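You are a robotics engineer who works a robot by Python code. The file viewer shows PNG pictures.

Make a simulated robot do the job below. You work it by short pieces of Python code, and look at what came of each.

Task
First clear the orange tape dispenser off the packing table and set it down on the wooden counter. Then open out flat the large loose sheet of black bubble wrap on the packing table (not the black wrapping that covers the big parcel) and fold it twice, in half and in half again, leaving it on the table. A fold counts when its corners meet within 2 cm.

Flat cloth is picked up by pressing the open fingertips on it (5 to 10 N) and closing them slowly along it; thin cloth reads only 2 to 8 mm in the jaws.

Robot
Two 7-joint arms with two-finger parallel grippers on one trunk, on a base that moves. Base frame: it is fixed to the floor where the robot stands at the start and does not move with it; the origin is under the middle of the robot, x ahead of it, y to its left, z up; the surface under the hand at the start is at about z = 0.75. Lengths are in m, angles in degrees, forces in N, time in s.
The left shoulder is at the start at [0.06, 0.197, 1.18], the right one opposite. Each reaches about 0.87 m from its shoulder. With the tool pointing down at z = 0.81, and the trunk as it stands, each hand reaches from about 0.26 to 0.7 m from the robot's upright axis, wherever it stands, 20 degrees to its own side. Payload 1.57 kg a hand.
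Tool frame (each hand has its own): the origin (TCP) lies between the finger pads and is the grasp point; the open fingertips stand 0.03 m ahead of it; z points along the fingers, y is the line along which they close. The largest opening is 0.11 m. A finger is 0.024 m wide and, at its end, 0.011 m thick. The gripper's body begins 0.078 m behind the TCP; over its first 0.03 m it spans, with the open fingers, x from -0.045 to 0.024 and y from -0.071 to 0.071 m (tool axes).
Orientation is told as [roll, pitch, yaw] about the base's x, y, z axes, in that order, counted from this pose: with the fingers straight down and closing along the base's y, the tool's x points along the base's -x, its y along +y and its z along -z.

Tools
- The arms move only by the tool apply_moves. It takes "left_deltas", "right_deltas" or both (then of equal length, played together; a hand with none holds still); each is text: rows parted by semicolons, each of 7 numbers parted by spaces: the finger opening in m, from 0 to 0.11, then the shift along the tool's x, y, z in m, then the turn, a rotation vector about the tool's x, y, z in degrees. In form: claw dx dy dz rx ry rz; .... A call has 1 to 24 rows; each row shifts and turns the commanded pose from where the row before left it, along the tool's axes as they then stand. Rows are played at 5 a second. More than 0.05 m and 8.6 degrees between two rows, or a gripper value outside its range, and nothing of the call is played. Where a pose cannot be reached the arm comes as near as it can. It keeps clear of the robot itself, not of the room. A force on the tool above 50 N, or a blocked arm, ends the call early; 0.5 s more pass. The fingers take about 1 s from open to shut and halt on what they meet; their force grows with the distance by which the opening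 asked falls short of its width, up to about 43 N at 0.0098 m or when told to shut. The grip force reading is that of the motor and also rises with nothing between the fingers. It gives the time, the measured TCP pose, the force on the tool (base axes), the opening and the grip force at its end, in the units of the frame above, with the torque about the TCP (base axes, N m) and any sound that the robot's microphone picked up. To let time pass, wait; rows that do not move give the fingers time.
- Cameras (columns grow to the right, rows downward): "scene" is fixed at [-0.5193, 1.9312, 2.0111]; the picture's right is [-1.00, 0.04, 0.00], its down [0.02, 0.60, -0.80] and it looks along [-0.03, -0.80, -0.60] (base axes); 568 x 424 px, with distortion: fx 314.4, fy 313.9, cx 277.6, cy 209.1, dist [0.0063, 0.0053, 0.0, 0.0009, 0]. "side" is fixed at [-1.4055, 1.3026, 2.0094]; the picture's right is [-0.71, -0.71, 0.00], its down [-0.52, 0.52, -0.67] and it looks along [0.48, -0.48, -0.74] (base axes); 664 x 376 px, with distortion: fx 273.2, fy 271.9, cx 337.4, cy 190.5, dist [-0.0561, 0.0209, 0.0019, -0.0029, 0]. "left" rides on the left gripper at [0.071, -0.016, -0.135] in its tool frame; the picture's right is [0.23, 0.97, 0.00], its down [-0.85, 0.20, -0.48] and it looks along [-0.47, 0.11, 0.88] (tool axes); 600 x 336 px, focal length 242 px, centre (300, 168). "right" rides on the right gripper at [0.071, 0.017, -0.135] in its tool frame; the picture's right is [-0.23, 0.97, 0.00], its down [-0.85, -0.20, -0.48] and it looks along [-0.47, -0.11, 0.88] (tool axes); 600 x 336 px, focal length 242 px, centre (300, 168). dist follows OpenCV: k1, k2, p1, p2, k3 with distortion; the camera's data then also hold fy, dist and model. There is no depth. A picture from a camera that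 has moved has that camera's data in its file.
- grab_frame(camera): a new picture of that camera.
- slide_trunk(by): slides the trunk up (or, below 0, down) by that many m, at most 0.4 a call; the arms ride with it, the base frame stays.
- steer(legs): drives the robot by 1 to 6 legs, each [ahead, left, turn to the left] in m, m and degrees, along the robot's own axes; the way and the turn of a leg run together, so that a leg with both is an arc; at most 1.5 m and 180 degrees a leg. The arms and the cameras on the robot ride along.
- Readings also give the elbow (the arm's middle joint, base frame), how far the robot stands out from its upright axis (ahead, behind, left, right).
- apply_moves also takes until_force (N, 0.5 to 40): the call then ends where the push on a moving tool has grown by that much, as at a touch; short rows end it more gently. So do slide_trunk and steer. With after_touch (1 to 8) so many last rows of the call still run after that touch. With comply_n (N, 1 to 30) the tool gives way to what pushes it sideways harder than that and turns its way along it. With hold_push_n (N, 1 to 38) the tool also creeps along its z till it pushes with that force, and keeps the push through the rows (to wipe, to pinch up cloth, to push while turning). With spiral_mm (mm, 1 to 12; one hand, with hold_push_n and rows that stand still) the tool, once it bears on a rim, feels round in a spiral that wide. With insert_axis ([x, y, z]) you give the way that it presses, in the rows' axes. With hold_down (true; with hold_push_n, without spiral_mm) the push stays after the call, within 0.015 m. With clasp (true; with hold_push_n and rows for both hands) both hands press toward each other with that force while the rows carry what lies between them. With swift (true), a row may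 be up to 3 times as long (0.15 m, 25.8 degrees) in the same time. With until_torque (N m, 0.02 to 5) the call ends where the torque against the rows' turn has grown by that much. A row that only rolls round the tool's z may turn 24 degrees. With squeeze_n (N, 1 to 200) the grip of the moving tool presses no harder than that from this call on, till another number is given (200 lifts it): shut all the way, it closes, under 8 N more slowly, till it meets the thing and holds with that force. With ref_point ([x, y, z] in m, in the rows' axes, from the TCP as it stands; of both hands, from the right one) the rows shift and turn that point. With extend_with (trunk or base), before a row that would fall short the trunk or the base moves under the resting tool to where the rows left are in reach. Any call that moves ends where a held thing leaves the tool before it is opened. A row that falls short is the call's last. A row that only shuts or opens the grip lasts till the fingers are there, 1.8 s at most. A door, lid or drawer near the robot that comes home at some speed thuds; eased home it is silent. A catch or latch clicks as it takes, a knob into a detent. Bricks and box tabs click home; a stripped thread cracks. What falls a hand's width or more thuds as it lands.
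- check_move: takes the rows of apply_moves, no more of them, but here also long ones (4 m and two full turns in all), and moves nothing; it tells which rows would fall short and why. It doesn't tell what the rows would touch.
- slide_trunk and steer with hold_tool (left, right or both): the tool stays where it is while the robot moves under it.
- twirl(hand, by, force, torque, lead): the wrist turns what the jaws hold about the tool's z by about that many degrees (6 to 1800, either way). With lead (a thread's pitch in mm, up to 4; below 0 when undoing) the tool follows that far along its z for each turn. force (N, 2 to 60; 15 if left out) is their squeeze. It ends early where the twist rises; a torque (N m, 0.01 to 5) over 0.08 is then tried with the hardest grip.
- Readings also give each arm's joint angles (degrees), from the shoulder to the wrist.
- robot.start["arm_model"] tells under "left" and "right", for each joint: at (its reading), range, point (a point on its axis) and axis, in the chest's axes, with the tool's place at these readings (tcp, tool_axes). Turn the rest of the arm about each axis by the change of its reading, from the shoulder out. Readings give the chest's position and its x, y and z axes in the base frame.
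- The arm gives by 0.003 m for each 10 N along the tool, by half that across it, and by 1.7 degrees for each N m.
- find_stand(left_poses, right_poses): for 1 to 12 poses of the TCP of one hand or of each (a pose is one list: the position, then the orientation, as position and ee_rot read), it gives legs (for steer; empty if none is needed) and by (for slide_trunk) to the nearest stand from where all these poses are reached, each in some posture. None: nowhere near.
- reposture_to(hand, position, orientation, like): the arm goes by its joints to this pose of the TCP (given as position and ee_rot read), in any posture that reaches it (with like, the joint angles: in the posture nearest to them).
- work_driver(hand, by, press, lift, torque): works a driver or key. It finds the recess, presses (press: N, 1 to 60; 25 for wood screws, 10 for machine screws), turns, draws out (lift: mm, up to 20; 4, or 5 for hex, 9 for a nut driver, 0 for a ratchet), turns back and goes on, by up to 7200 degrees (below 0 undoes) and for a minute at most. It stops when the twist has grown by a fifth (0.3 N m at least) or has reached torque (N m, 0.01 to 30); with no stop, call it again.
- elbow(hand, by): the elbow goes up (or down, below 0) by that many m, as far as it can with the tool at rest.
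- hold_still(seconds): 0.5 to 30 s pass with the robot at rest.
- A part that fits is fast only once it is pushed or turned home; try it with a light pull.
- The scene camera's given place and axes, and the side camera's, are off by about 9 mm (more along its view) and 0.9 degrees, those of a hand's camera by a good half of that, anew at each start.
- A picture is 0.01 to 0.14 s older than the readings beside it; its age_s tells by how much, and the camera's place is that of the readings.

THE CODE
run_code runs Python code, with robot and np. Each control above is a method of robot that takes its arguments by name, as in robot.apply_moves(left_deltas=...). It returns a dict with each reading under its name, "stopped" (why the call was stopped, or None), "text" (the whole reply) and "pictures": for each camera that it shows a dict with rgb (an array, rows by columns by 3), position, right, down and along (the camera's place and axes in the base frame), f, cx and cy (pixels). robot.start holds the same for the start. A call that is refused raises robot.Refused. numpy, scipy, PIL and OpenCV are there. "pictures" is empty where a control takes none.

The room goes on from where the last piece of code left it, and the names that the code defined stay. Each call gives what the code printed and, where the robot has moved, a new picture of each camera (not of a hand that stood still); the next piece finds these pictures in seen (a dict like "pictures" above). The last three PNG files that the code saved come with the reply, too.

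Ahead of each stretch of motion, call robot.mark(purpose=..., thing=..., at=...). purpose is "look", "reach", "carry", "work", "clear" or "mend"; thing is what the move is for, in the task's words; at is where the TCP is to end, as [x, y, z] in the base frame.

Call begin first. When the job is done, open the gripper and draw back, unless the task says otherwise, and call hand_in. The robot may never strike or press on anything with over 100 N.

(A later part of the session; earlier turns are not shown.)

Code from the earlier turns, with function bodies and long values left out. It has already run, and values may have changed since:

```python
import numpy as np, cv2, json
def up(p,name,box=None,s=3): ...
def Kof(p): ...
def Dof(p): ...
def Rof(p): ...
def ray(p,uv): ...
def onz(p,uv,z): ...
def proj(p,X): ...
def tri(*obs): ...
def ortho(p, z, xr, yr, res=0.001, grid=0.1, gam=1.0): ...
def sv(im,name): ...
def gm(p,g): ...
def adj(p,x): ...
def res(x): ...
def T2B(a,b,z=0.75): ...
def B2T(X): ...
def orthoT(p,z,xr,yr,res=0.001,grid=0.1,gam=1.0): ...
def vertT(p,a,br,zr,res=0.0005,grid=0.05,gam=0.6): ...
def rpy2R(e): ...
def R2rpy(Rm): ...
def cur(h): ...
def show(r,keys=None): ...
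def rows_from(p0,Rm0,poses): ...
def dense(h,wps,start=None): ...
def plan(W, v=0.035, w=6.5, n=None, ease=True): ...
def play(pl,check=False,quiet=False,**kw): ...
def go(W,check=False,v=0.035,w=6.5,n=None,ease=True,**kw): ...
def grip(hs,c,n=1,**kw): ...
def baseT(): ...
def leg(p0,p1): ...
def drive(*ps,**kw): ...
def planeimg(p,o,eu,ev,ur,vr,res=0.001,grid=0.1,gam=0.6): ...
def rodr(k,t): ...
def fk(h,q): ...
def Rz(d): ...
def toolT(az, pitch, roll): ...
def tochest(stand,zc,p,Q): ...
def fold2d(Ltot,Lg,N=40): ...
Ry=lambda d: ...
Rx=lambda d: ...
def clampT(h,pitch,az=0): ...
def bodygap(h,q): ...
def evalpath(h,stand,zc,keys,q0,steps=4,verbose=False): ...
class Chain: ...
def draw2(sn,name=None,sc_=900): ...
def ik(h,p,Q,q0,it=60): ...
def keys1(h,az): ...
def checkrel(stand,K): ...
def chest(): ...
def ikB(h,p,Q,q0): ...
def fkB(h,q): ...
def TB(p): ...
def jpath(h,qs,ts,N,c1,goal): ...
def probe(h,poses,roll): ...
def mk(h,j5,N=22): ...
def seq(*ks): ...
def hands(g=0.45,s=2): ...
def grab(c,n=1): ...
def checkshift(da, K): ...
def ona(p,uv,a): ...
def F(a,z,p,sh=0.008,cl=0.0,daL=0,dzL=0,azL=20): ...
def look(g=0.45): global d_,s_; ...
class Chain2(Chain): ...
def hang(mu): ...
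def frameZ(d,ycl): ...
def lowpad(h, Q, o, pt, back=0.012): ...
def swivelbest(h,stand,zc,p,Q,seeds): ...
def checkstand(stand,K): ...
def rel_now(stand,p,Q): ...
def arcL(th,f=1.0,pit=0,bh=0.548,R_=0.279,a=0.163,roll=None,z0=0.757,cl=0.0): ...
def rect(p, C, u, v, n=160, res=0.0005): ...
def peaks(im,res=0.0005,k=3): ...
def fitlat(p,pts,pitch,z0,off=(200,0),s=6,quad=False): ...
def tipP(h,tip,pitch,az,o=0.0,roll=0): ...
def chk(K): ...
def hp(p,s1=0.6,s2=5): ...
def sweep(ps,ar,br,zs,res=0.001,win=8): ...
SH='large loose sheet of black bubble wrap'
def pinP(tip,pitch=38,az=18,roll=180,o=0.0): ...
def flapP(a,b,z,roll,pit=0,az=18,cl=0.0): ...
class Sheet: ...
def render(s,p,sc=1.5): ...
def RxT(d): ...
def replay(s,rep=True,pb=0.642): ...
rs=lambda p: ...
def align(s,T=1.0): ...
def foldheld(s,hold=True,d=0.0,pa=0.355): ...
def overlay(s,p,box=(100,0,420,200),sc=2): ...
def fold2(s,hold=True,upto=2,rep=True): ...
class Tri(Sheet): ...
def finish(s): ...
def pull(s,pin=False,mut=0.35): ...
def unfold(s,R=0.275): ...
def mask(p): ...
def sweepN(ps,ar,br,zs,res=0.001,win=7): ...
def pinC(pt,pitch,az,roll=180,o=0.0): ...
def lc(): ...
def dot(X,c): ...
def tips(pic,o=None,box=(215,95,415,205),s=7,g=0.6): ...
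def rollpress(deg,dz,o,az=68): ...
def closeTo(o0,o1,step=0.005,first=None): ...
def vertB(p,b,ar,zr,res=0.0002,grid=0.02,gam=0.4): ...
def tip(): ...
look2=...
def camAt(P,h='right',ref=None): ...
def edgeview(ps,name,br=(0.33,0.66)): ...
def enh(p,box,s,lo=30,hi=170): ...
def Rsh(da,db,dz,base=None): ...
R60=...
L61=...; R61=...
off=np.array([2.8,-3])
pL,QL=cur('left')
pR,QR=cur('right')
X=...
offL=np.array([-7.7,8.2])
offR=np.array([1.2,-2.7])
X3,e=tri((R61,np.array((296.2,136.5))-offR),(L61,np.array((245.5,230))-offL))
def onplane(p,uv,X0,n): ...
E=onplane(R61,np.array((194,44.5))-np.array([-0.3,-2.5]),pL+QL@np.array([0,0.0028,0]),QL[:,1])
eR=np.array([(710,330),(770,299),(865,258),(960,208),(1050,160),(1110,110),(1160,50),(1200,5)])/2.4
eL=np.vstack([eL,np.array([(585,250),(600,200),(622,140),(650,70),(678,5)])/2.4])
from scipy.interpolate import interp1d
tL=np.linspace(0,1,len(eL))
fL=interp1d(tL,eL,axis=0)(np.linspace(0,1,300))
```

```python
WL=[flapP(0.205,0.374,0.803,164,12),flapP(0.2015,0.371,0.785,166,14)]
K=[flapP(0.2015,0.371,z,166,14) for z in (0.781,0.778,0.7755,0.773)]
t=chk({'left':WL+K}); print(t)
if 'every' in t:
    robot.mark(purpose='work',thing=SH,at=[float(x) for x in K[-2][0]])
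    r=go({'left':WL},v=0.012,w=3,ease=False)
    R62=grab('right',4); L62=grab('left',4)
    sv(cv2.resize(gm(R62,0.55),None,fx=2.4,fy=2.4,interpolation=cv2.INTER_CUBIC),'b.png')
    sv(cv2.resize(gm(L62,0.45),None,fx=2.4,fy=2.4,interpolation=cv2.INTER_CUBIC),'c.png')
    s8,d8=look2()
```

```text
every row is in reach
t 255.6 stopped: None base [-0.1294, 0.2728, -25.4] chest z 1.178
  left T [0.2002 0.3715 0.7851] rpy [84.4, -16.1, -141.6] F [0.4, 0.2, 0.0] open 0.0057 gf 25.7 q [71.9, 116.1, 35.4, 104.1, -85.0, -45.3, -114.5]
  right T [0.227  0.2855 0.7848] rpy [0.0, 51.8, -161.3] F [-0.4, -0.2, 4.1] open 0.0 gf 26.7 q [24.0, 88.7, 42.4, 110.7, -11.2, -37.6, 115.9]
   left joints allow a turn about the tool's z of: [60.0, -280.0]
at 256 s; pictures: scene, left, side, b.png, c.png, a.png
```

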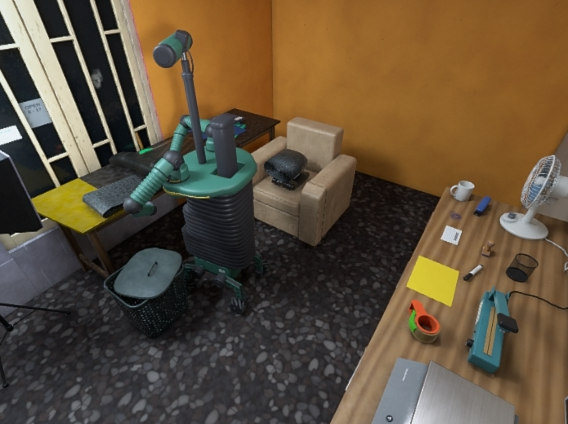

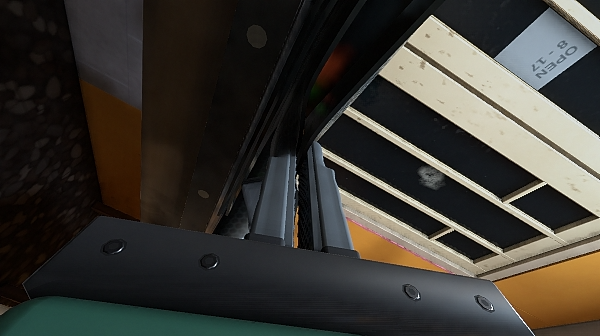

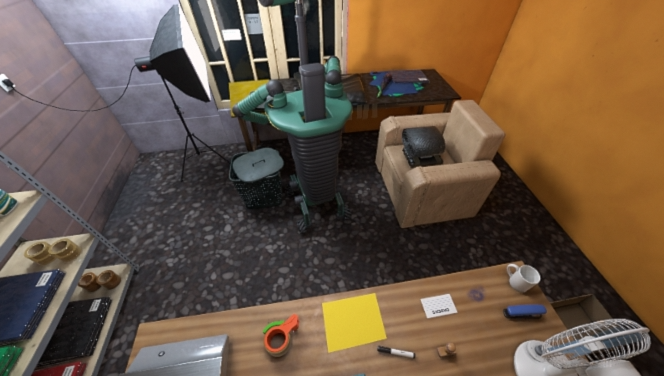

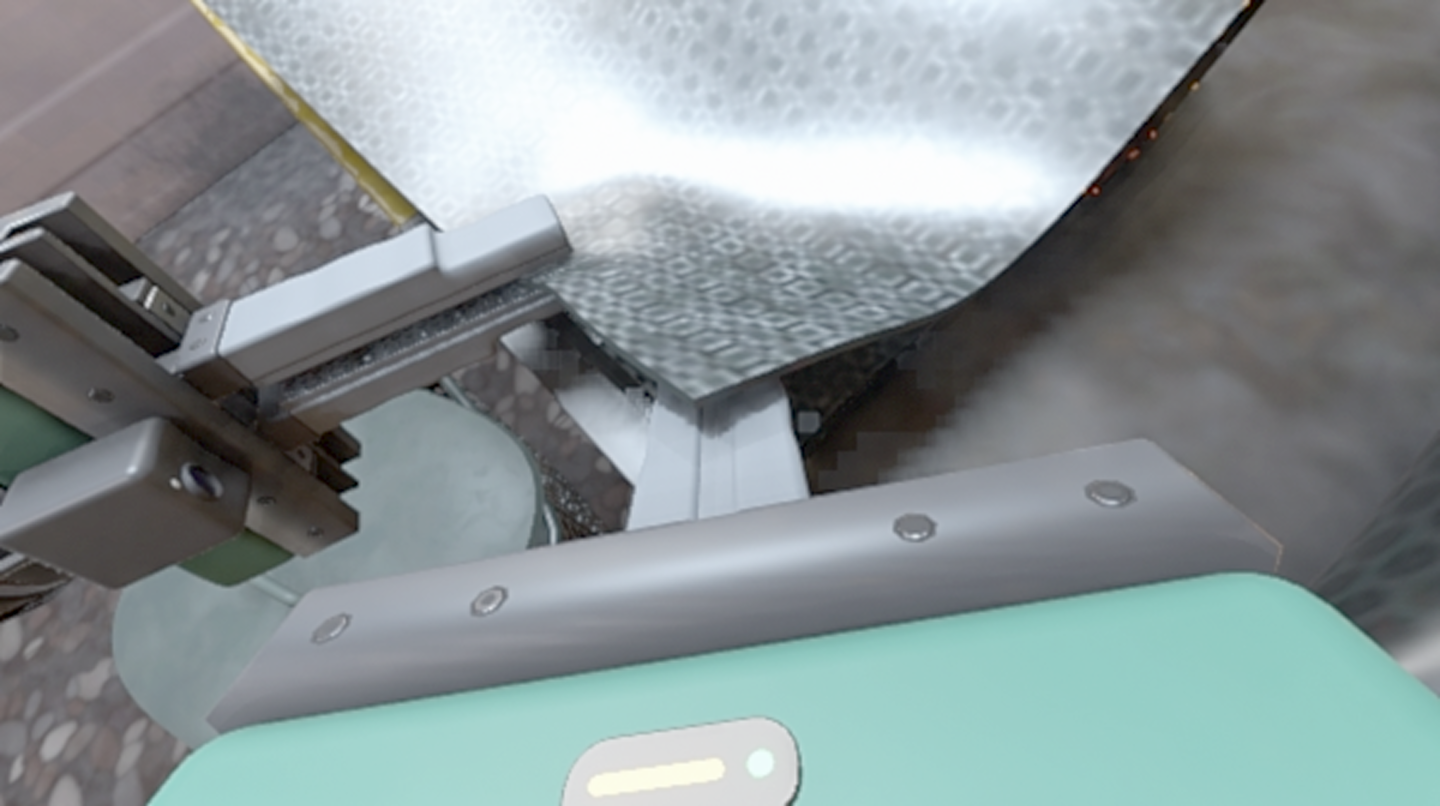

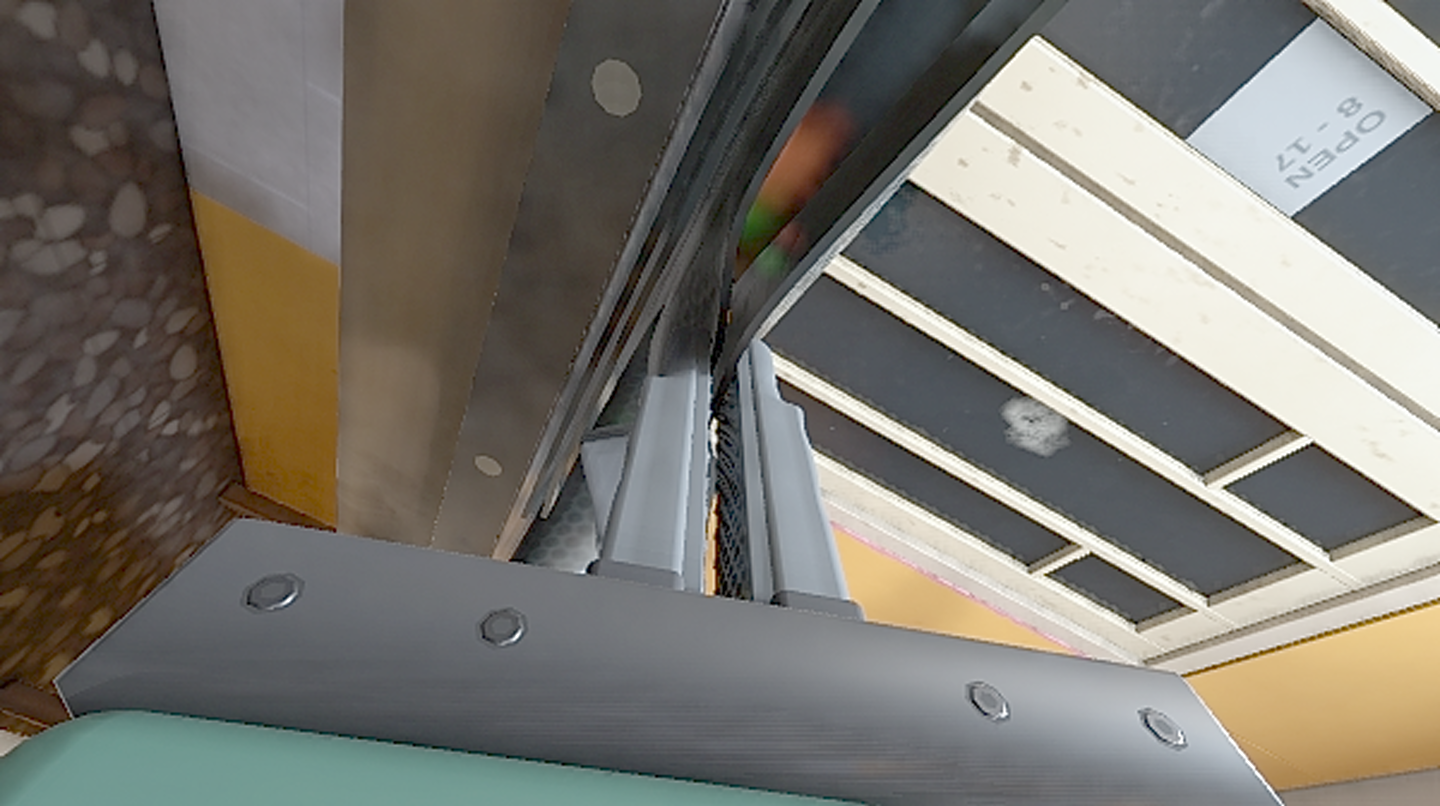

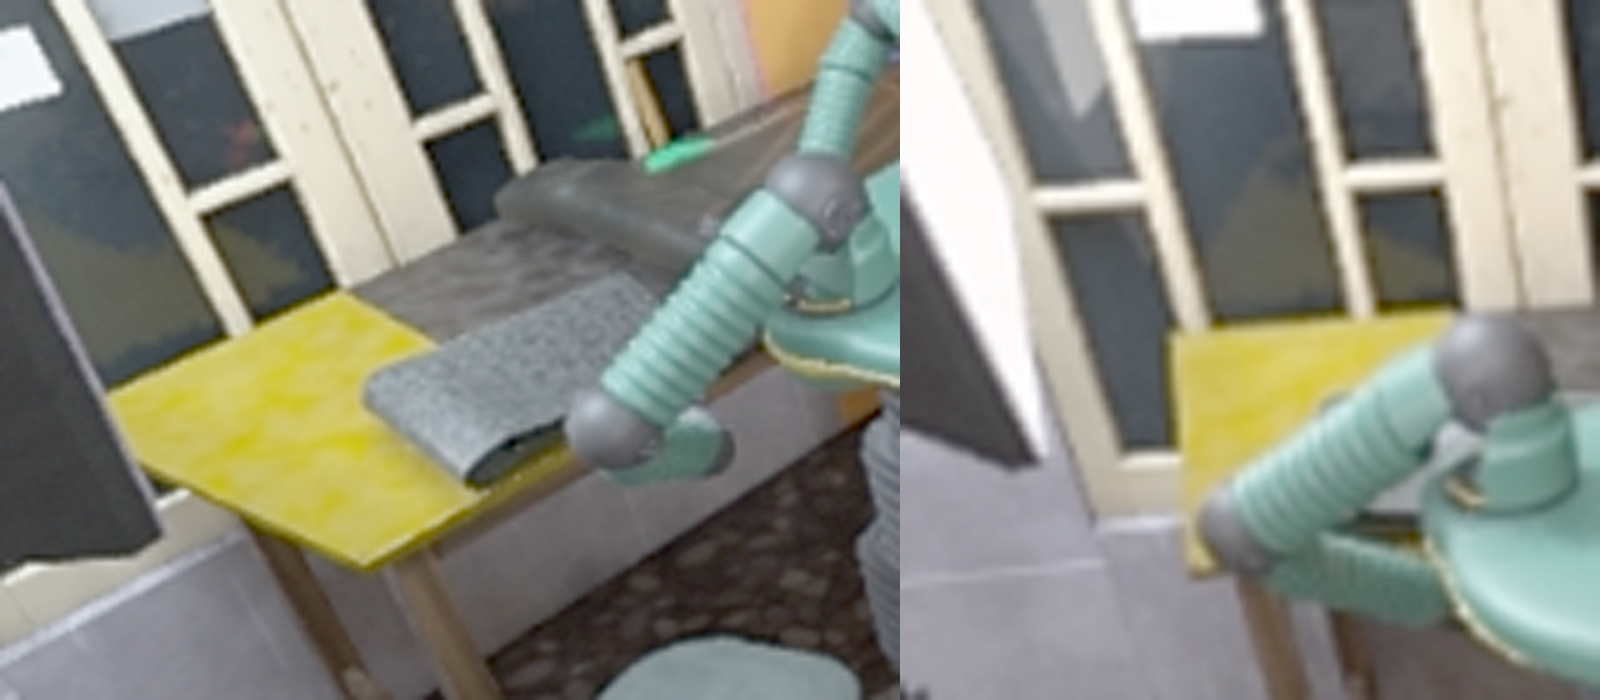

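```python
K=[flapP(0.2018,0.371,z,166,14) for z in (0.781,0.778,0.7755,0.773)]
r=play({'left':K},until_force=3.0)
pL,QL=cur('left')
for x in(-0.012,0.012): print(np.round(B2T(pL+QL@np.array([x,-0.0138,0.03])),4))
L63=grab('left',4); R63=grab('right',4)
up(gm(L63,0.4),'b.png',(170,60,370,250),6)
sv(cv2.resize(gm(R63,0.55),None,fx=2.4,fy=2.4,interpolation=cv2.INTER_CUBIC),'a.png')
```

```text
t 257.1 stopped: stopped in row 4 (left hand): the force on the tool changed by as much as was asked; the commanded pose now lies on the row's line, as far along as the tool got base [-0.1294, 0.2728, -25.4] chest z 1.1785
  left T [0.2004 0.3707 0.7761] rpy [84.5, -16.1, -141.6] F [0.9, 0.8, 1.3] open 0.0057 gf 26.0 q [71.8, 117.6, 35.6, 102.0, -86.6, -45.1, -113.4]
  right T [0.2266 0.2855 0.7853] rpy [0.0, 51.8, -161.4] F [-0.1, -0.5, 2.3] open 0.0 gf 26.9 q [24.0, 88.6, 42.4, 110.7, -11.1, -37.6, 115.9]
   left joints allow a turn about the tool's z of: [60.0, -280.0] | stopped in row 4 (left hand): the force on the tool changed by as much as was asked; the commanded pose now lies on the row's line, as far along as the tool got
[0.2238 0.3476 0.7635]
[0.2298 0.3699 0.7568]
at 257 s; pictures: scene, left, side, b.png, a.png
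```

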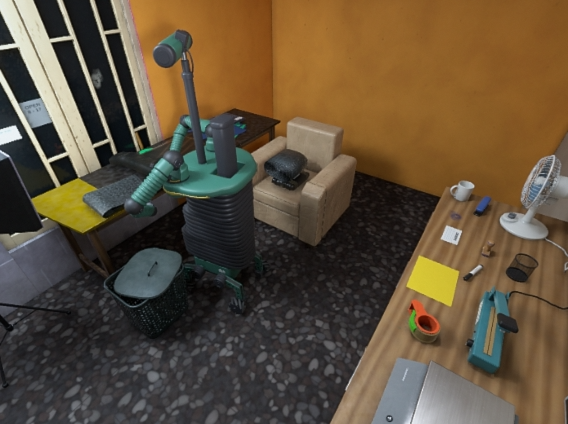

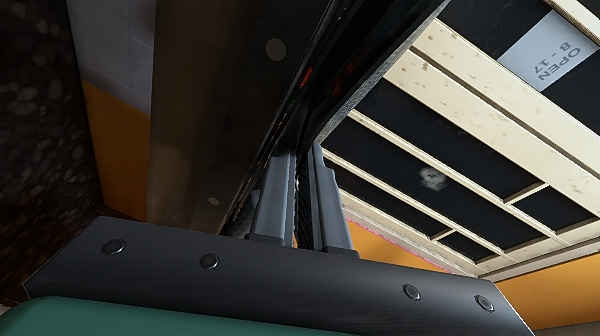

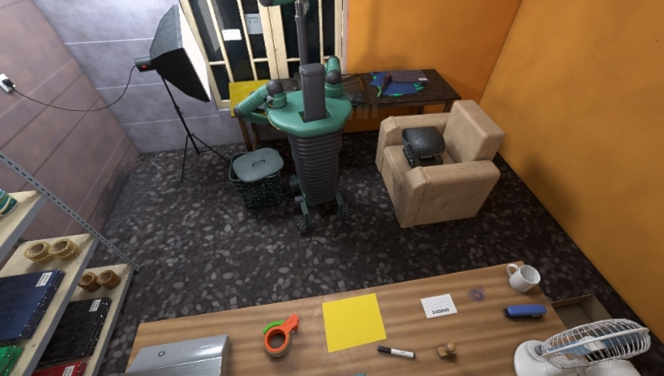

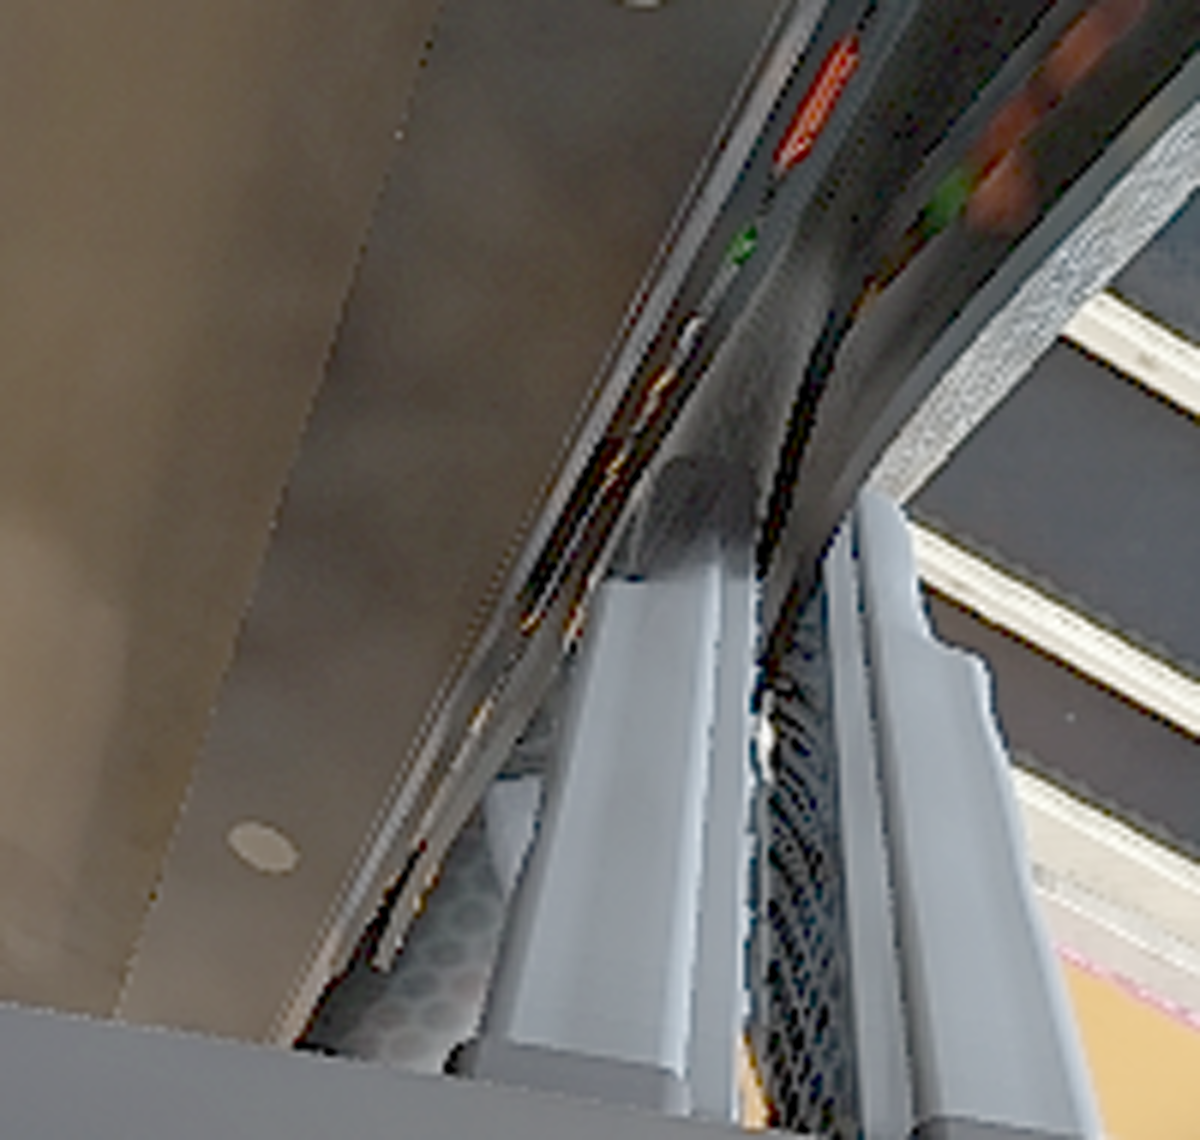

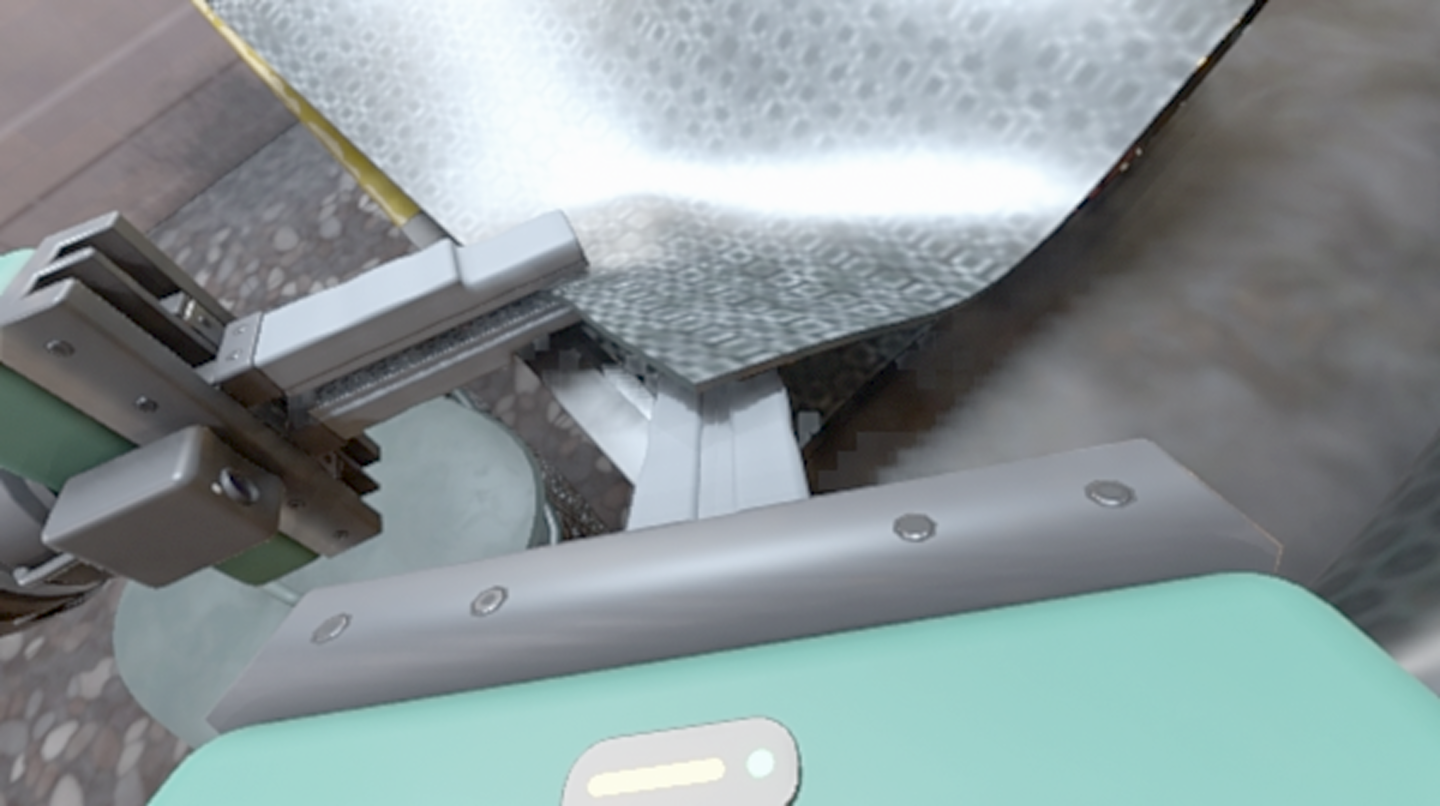

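```python
pL,QL=cur('left'); Lh=(pL+[0,0,-0.0007],QL,0.0)
r=play({'left':[Lh]},quiet=True)
WR=[pinP((0.2335,0.293,0.7625),38,55),pinP((0.222,0.262,0.768),38,55),pinP((0.226,0.234,0.783),38,55),pinP((0.265,0.225,0.803),38,55)]
r=go({'right':WR},check=True,v=0.02)
if 'every' in r['text']:
    robot.mark(purpose='clear',thing=SH,at=[float(x) for x in WR[-1][0]])
    r=go({'right':WR},v=0.02)
    print(np.round(tip(),4))
    R64=grab('right',4); L64=grab('left',4)
    sv(cv2.resize(gm(R64,0.55),None,fx=2.4,fy=2.4,interpolation=cv2.INTER_CUBIC),'b.png')
    up(gm(L64,0.4),'c.png',(170,60,370,250),6)
    s9,d9=look2()
```

```text
8 every row is in reach
t 259.6 stopped: None base [-0.1294, 0.2728, -25.4] chest z 1.1792
  left T [0.2015 0.3699 0.7763] rpy [84.5, -15.8, -141.1] F [0.1, -1.0, 4.7] open 0.0056 gf 25.3 q [72.0, 118.0, 35.6, 102.0, -86.0, -45.2, -114.4]
  right T [0.2561 0.2116 0.8306] rpy [0.1, 52.1, -161.1] F [0.8, 0.6, 0.5] open 0.0 gf 27.1 q [38.0, 80.4, 43.8, 117.2, -16.3, -28.6, 116.8]
   right joints allow a turn about the tool's z of: [160.0, -230.0]
[0.2654 0.2249 0.8027]
at 260 s; pictures: scene, right, side, b.png, c.png, a.png
```

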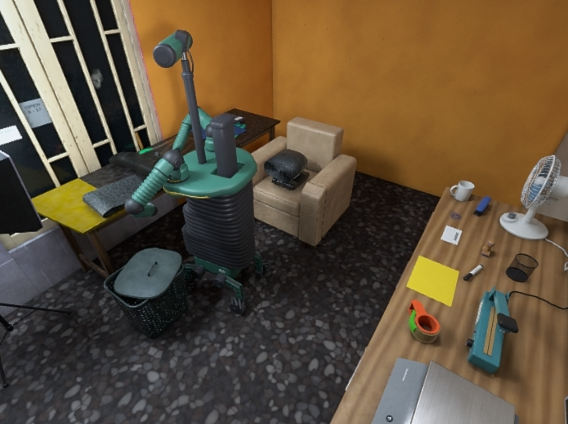

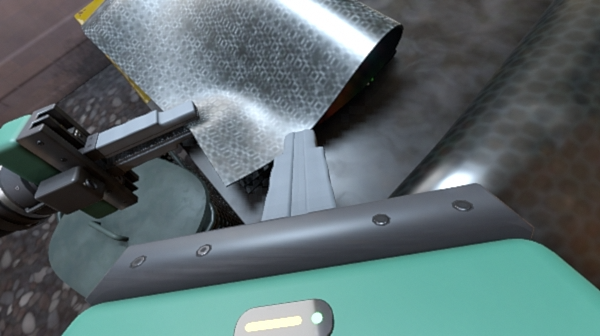

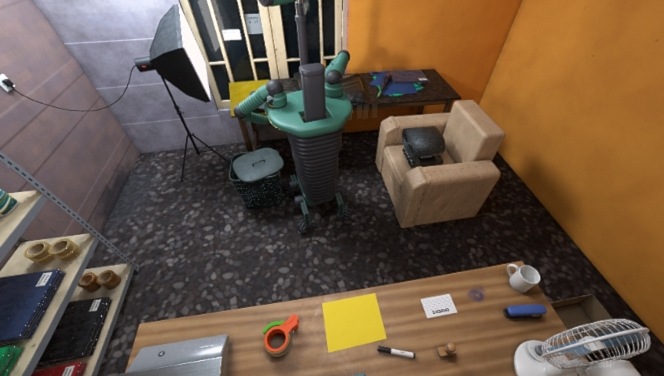

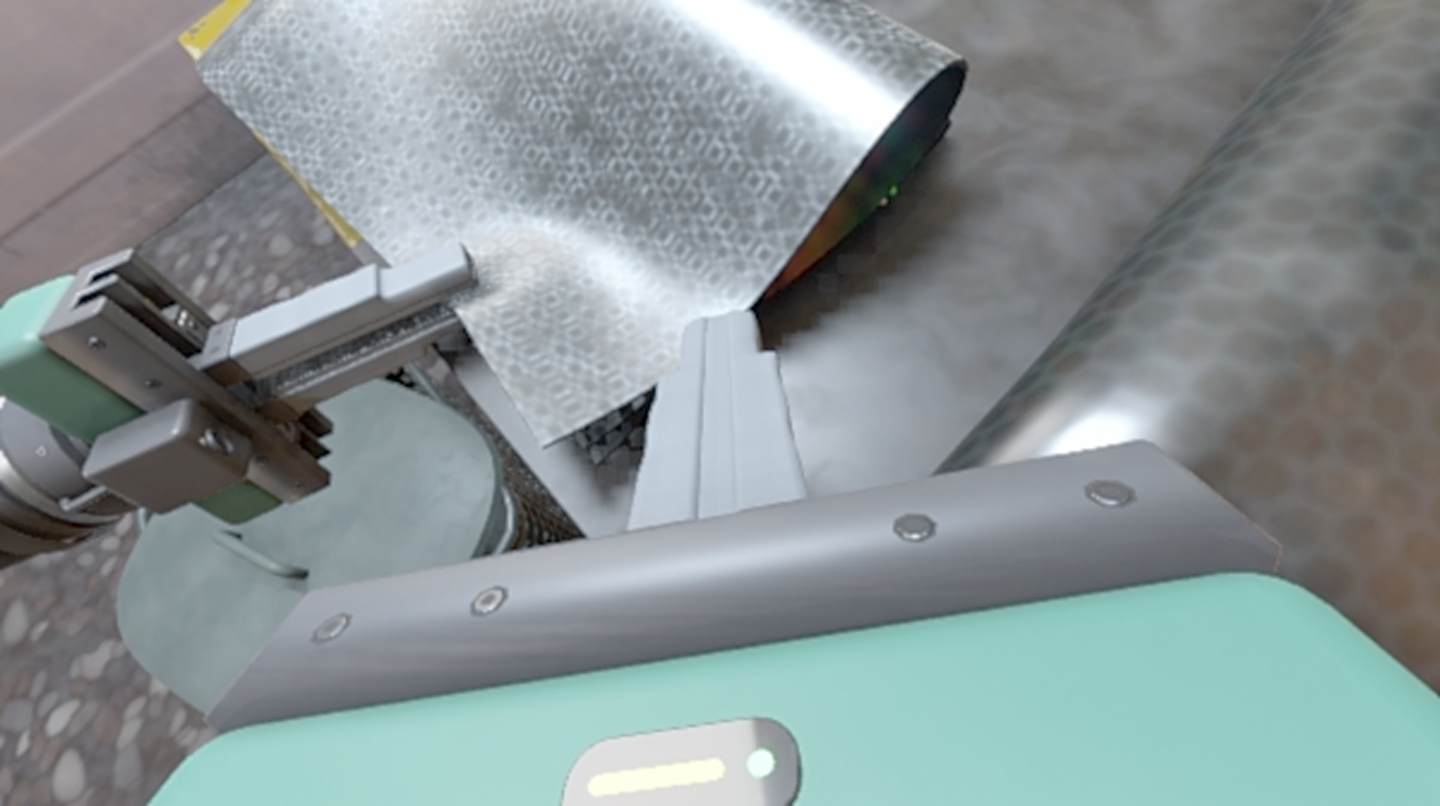

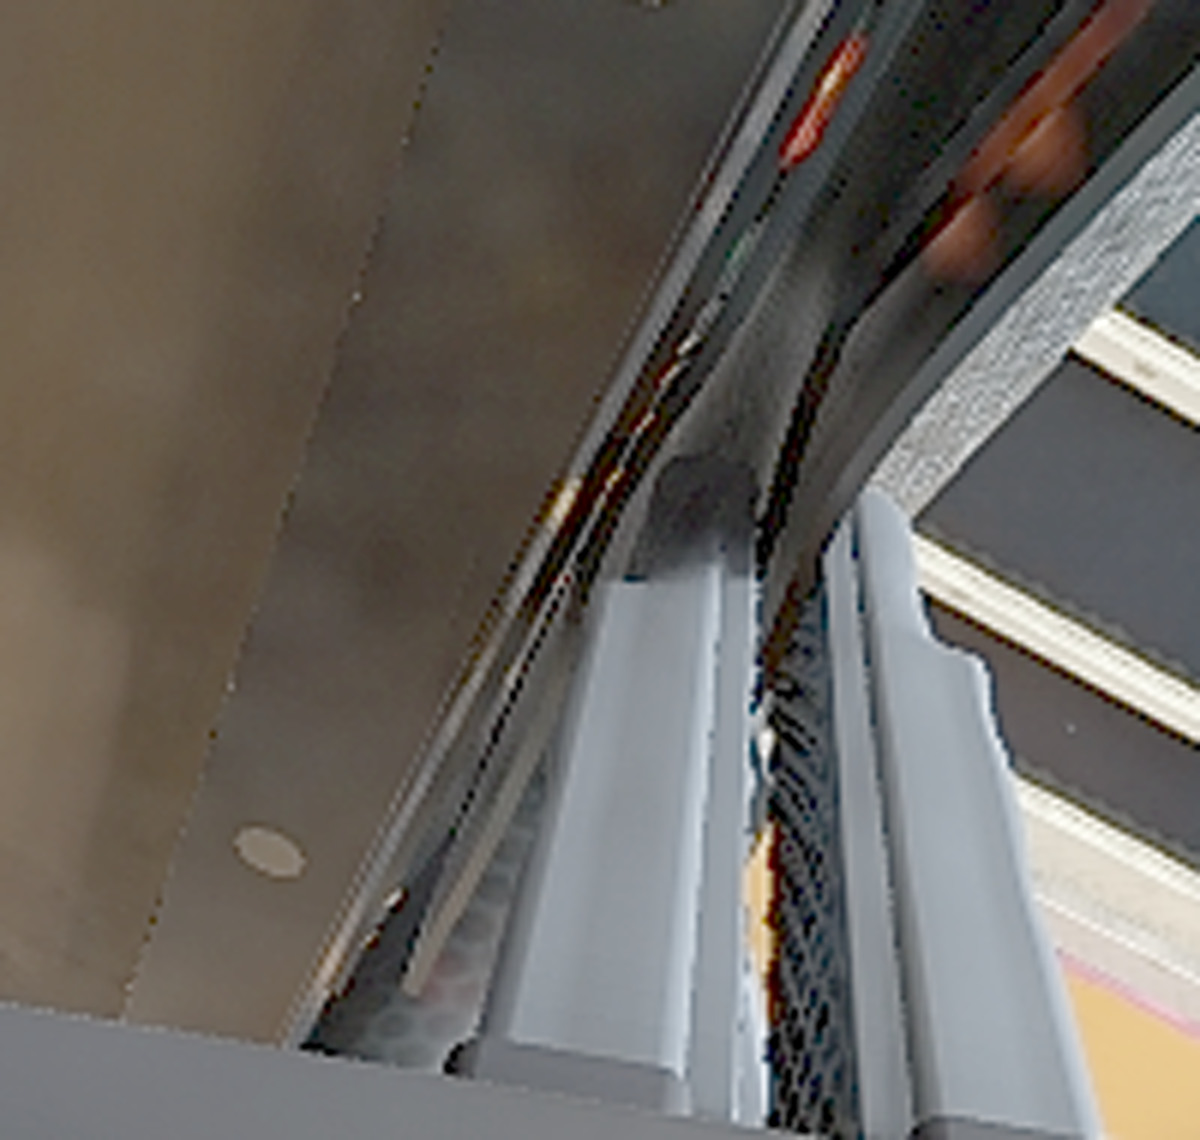

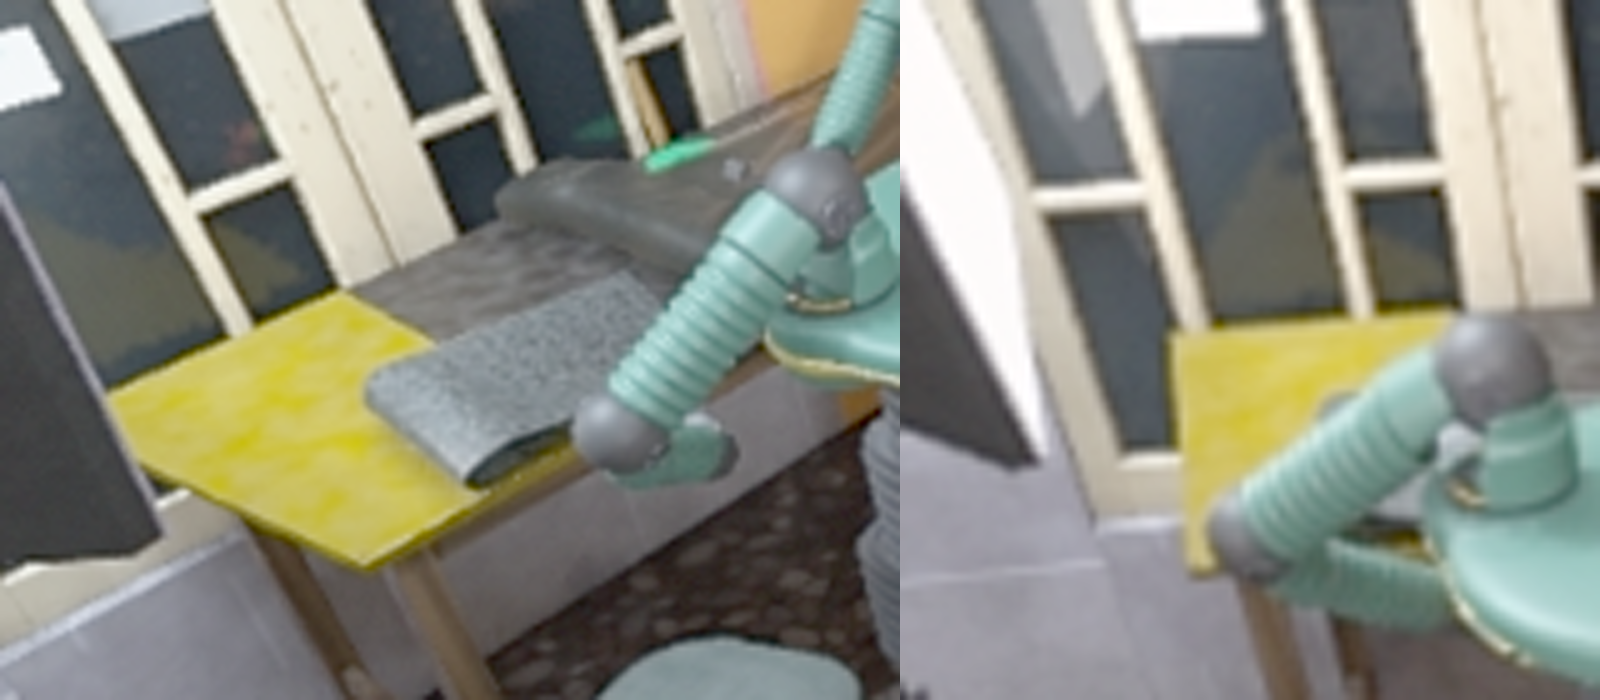

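```python
R64=grab('right',10)
up(gm(R64,0.42),'a.png',(180,120,300,215),12)
up(gm(R64,0.42),'b.png',(290,0,430,140),9)
print(np.round(B2T(R64['position']),3))
for nm,uv in (('L4',(226.7,185.4)),('L2',(248.7,193.5))):
    for z in (0.757,0.765,0.78,0.79,0.80): print(nm,z,np.round(B2T(onz(R64,np.array(uv)-offR,z)),4))
sv(orthoT(R64,0.77,(0.17,0.5),(0.2,0.7),0.0004,0.05,0.5),'c.png')
```

```text
[0.233 0.15  0.969]
L4 0.757 [0.2018 0.2817 0.757 ]
L4 0.765 [0.203  0.2768 0.765 ]
L4 0.78 [0.2052 0.2675 0.78  ]
L4 0.79 [0.2067 0.2612 0.79  ]
L4 0.8 [0.2082 0.255  0.8   ]
L2 0.757 [0.2127 0.2585 0.757 ]
L2 0.765 [0.2135 0.2544 0.765 ]
L2 0.78 [0.2149 0.2467 0.78  ]
L2 0.79 [0.2159 0.2416 0.79  ]
L2 0.8 [0.2169 0.2365 0.8   ]
at 260 s; pictures: a.png, b.png, c.png
```

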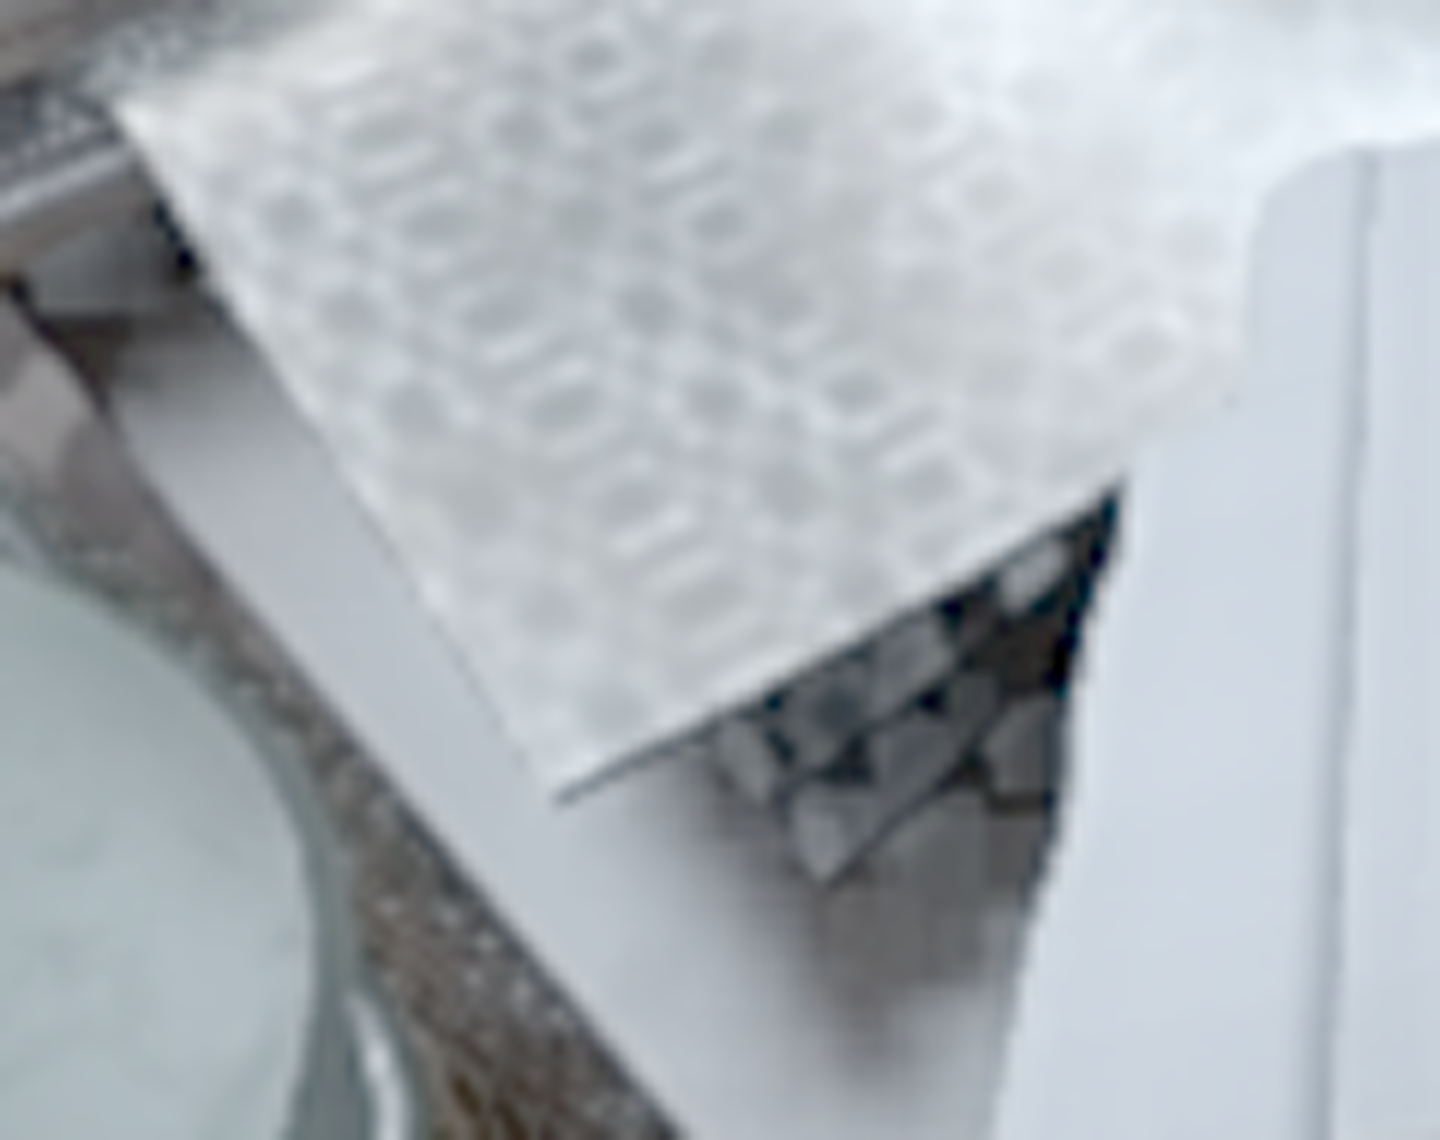

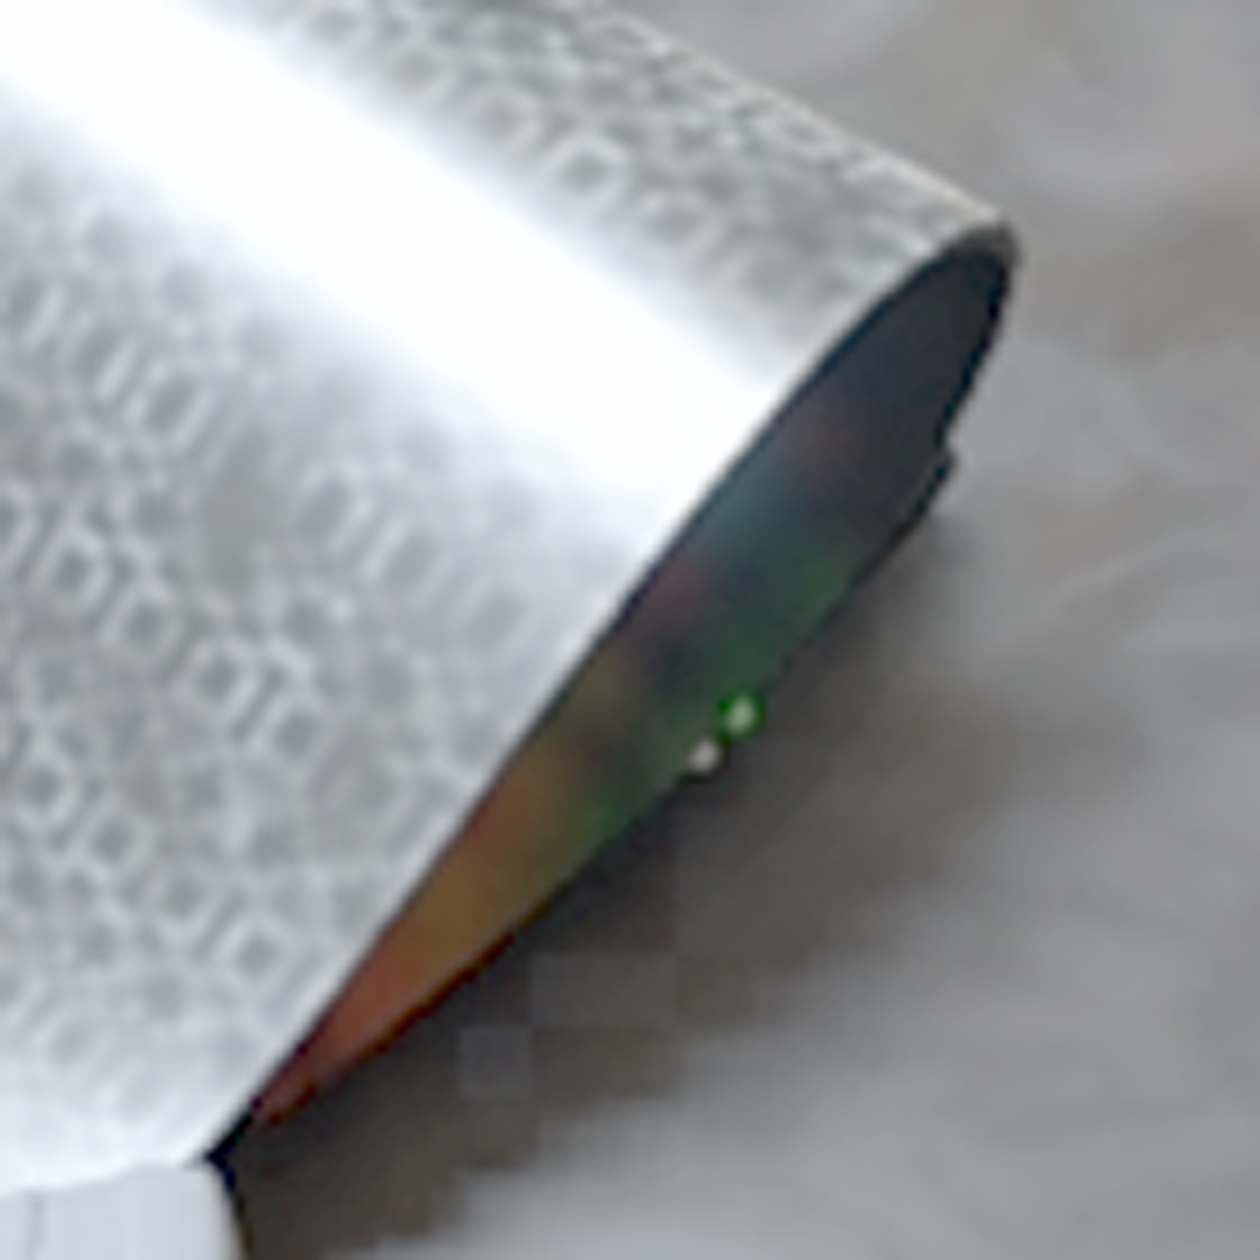

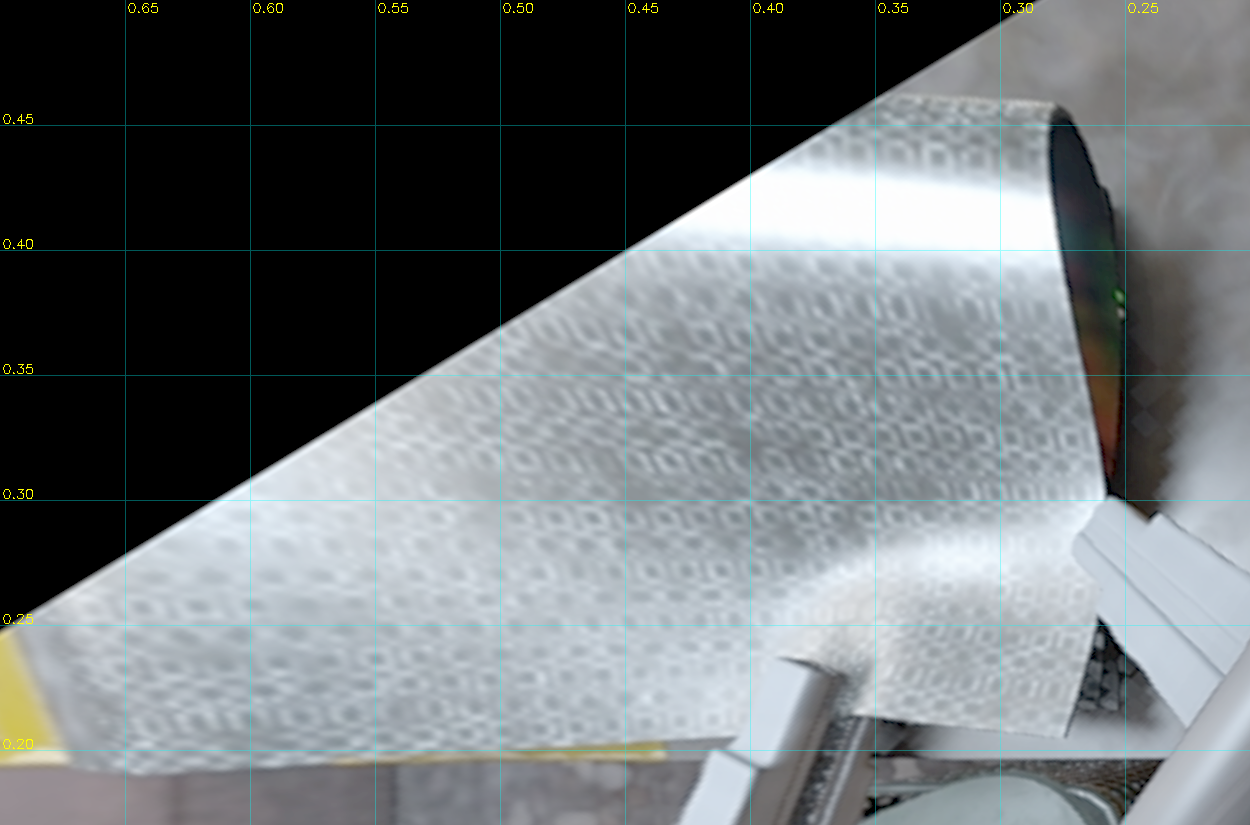

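```python
WR=[pinP((0.243,0.268,0.806),35,50),pinP((0.2335,0.287,0.796),34,48),pinP((0.233,0.288,0.774),34,48)]
K=[pinP((0.233,0.288,z),34,48) for z in (0.768,0.765,0.7625,0.760)]
t=chk({'right':WR+K}); print(t)
if 'every' in t:
    robot.mark(purpose='work',thing=SH,at=[float(x) for x in K[-2][0]])
    r=go({'right':WR},v=0.018,w=4,ease=False)
    r=play({'right':K},until_force=3.5)
    print(np.round(tip(),4))
    R65=grab('right',4); L65=grab('left',4)
    sv(cv2.resize(gm(R65,0.55),None,fx=2.4,fy=2.4,interpolation=cv2.INTER_CUBIC),'b.png')
    up(gm(L65,0.4),'c.png',(170,60,370,250),6)
```

```text
every row is in reach
t 261.3 stopped: None base [-0.1294, 0.2728, -25.4] chest z 1.1826
  left T [0.2014 0.37   0.7762] rpy [84.5, -15.8, -141.1] F [0.8, -1.1, 4.1] open 0.0056 gf 26.1 q [71.8, 118.3, 35.5, 101.4, -86.4, -45.4, -114.0]
  right T [0.2205 0.275  0.8006] rpy [0.2, 56.0, -168.1] F [0.5, -0.3, -0.9] open 0.0 gf 27.1 q [26.0, 91.1, 43.0, 115.8, -12.6, -49.6, 117.0]
   right joints allow a turn about the tool's z of: [110.0, -150.0]
t 262.8 stopped: stopped in row 4 (right hand): the force on the tool changed by as much as was asked; the commanded pose now lies on the row's line, as far along as the tool got base [-0.1294, 0.2728, -25.4] chest z 1.1825
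  left T [0.2013 0.3699 0.7764] rpy [84.4, -15.8, -141.1] F [-1.4, -1.1, 1.9] open 0.0056 gf 25.6 q [71.8, 118.3, 35.5, 101.5, -86.3, -45.3, -114.1]
  right T [0.221  0.2742 0.7903] rpy [0.2, 56.0, -168.7] F [1.2, 1.5, 2.1] open 0.0 gf 27.0 q [26.0, 93.0, 42.5, 114.4, -13.7, -49.9, 117.1]
   right joints allow a turn about the tool's z of: [110.0, -150.0] | stopped in row 4 (right hand): the force on the tool changed by as much as was asked; the commanded pose now lies on the row's line, as far along as the tool got
[0.2333 0.2876 0.7636]
at 263 s; pictures: scene, right, side, b.png, c.png
```

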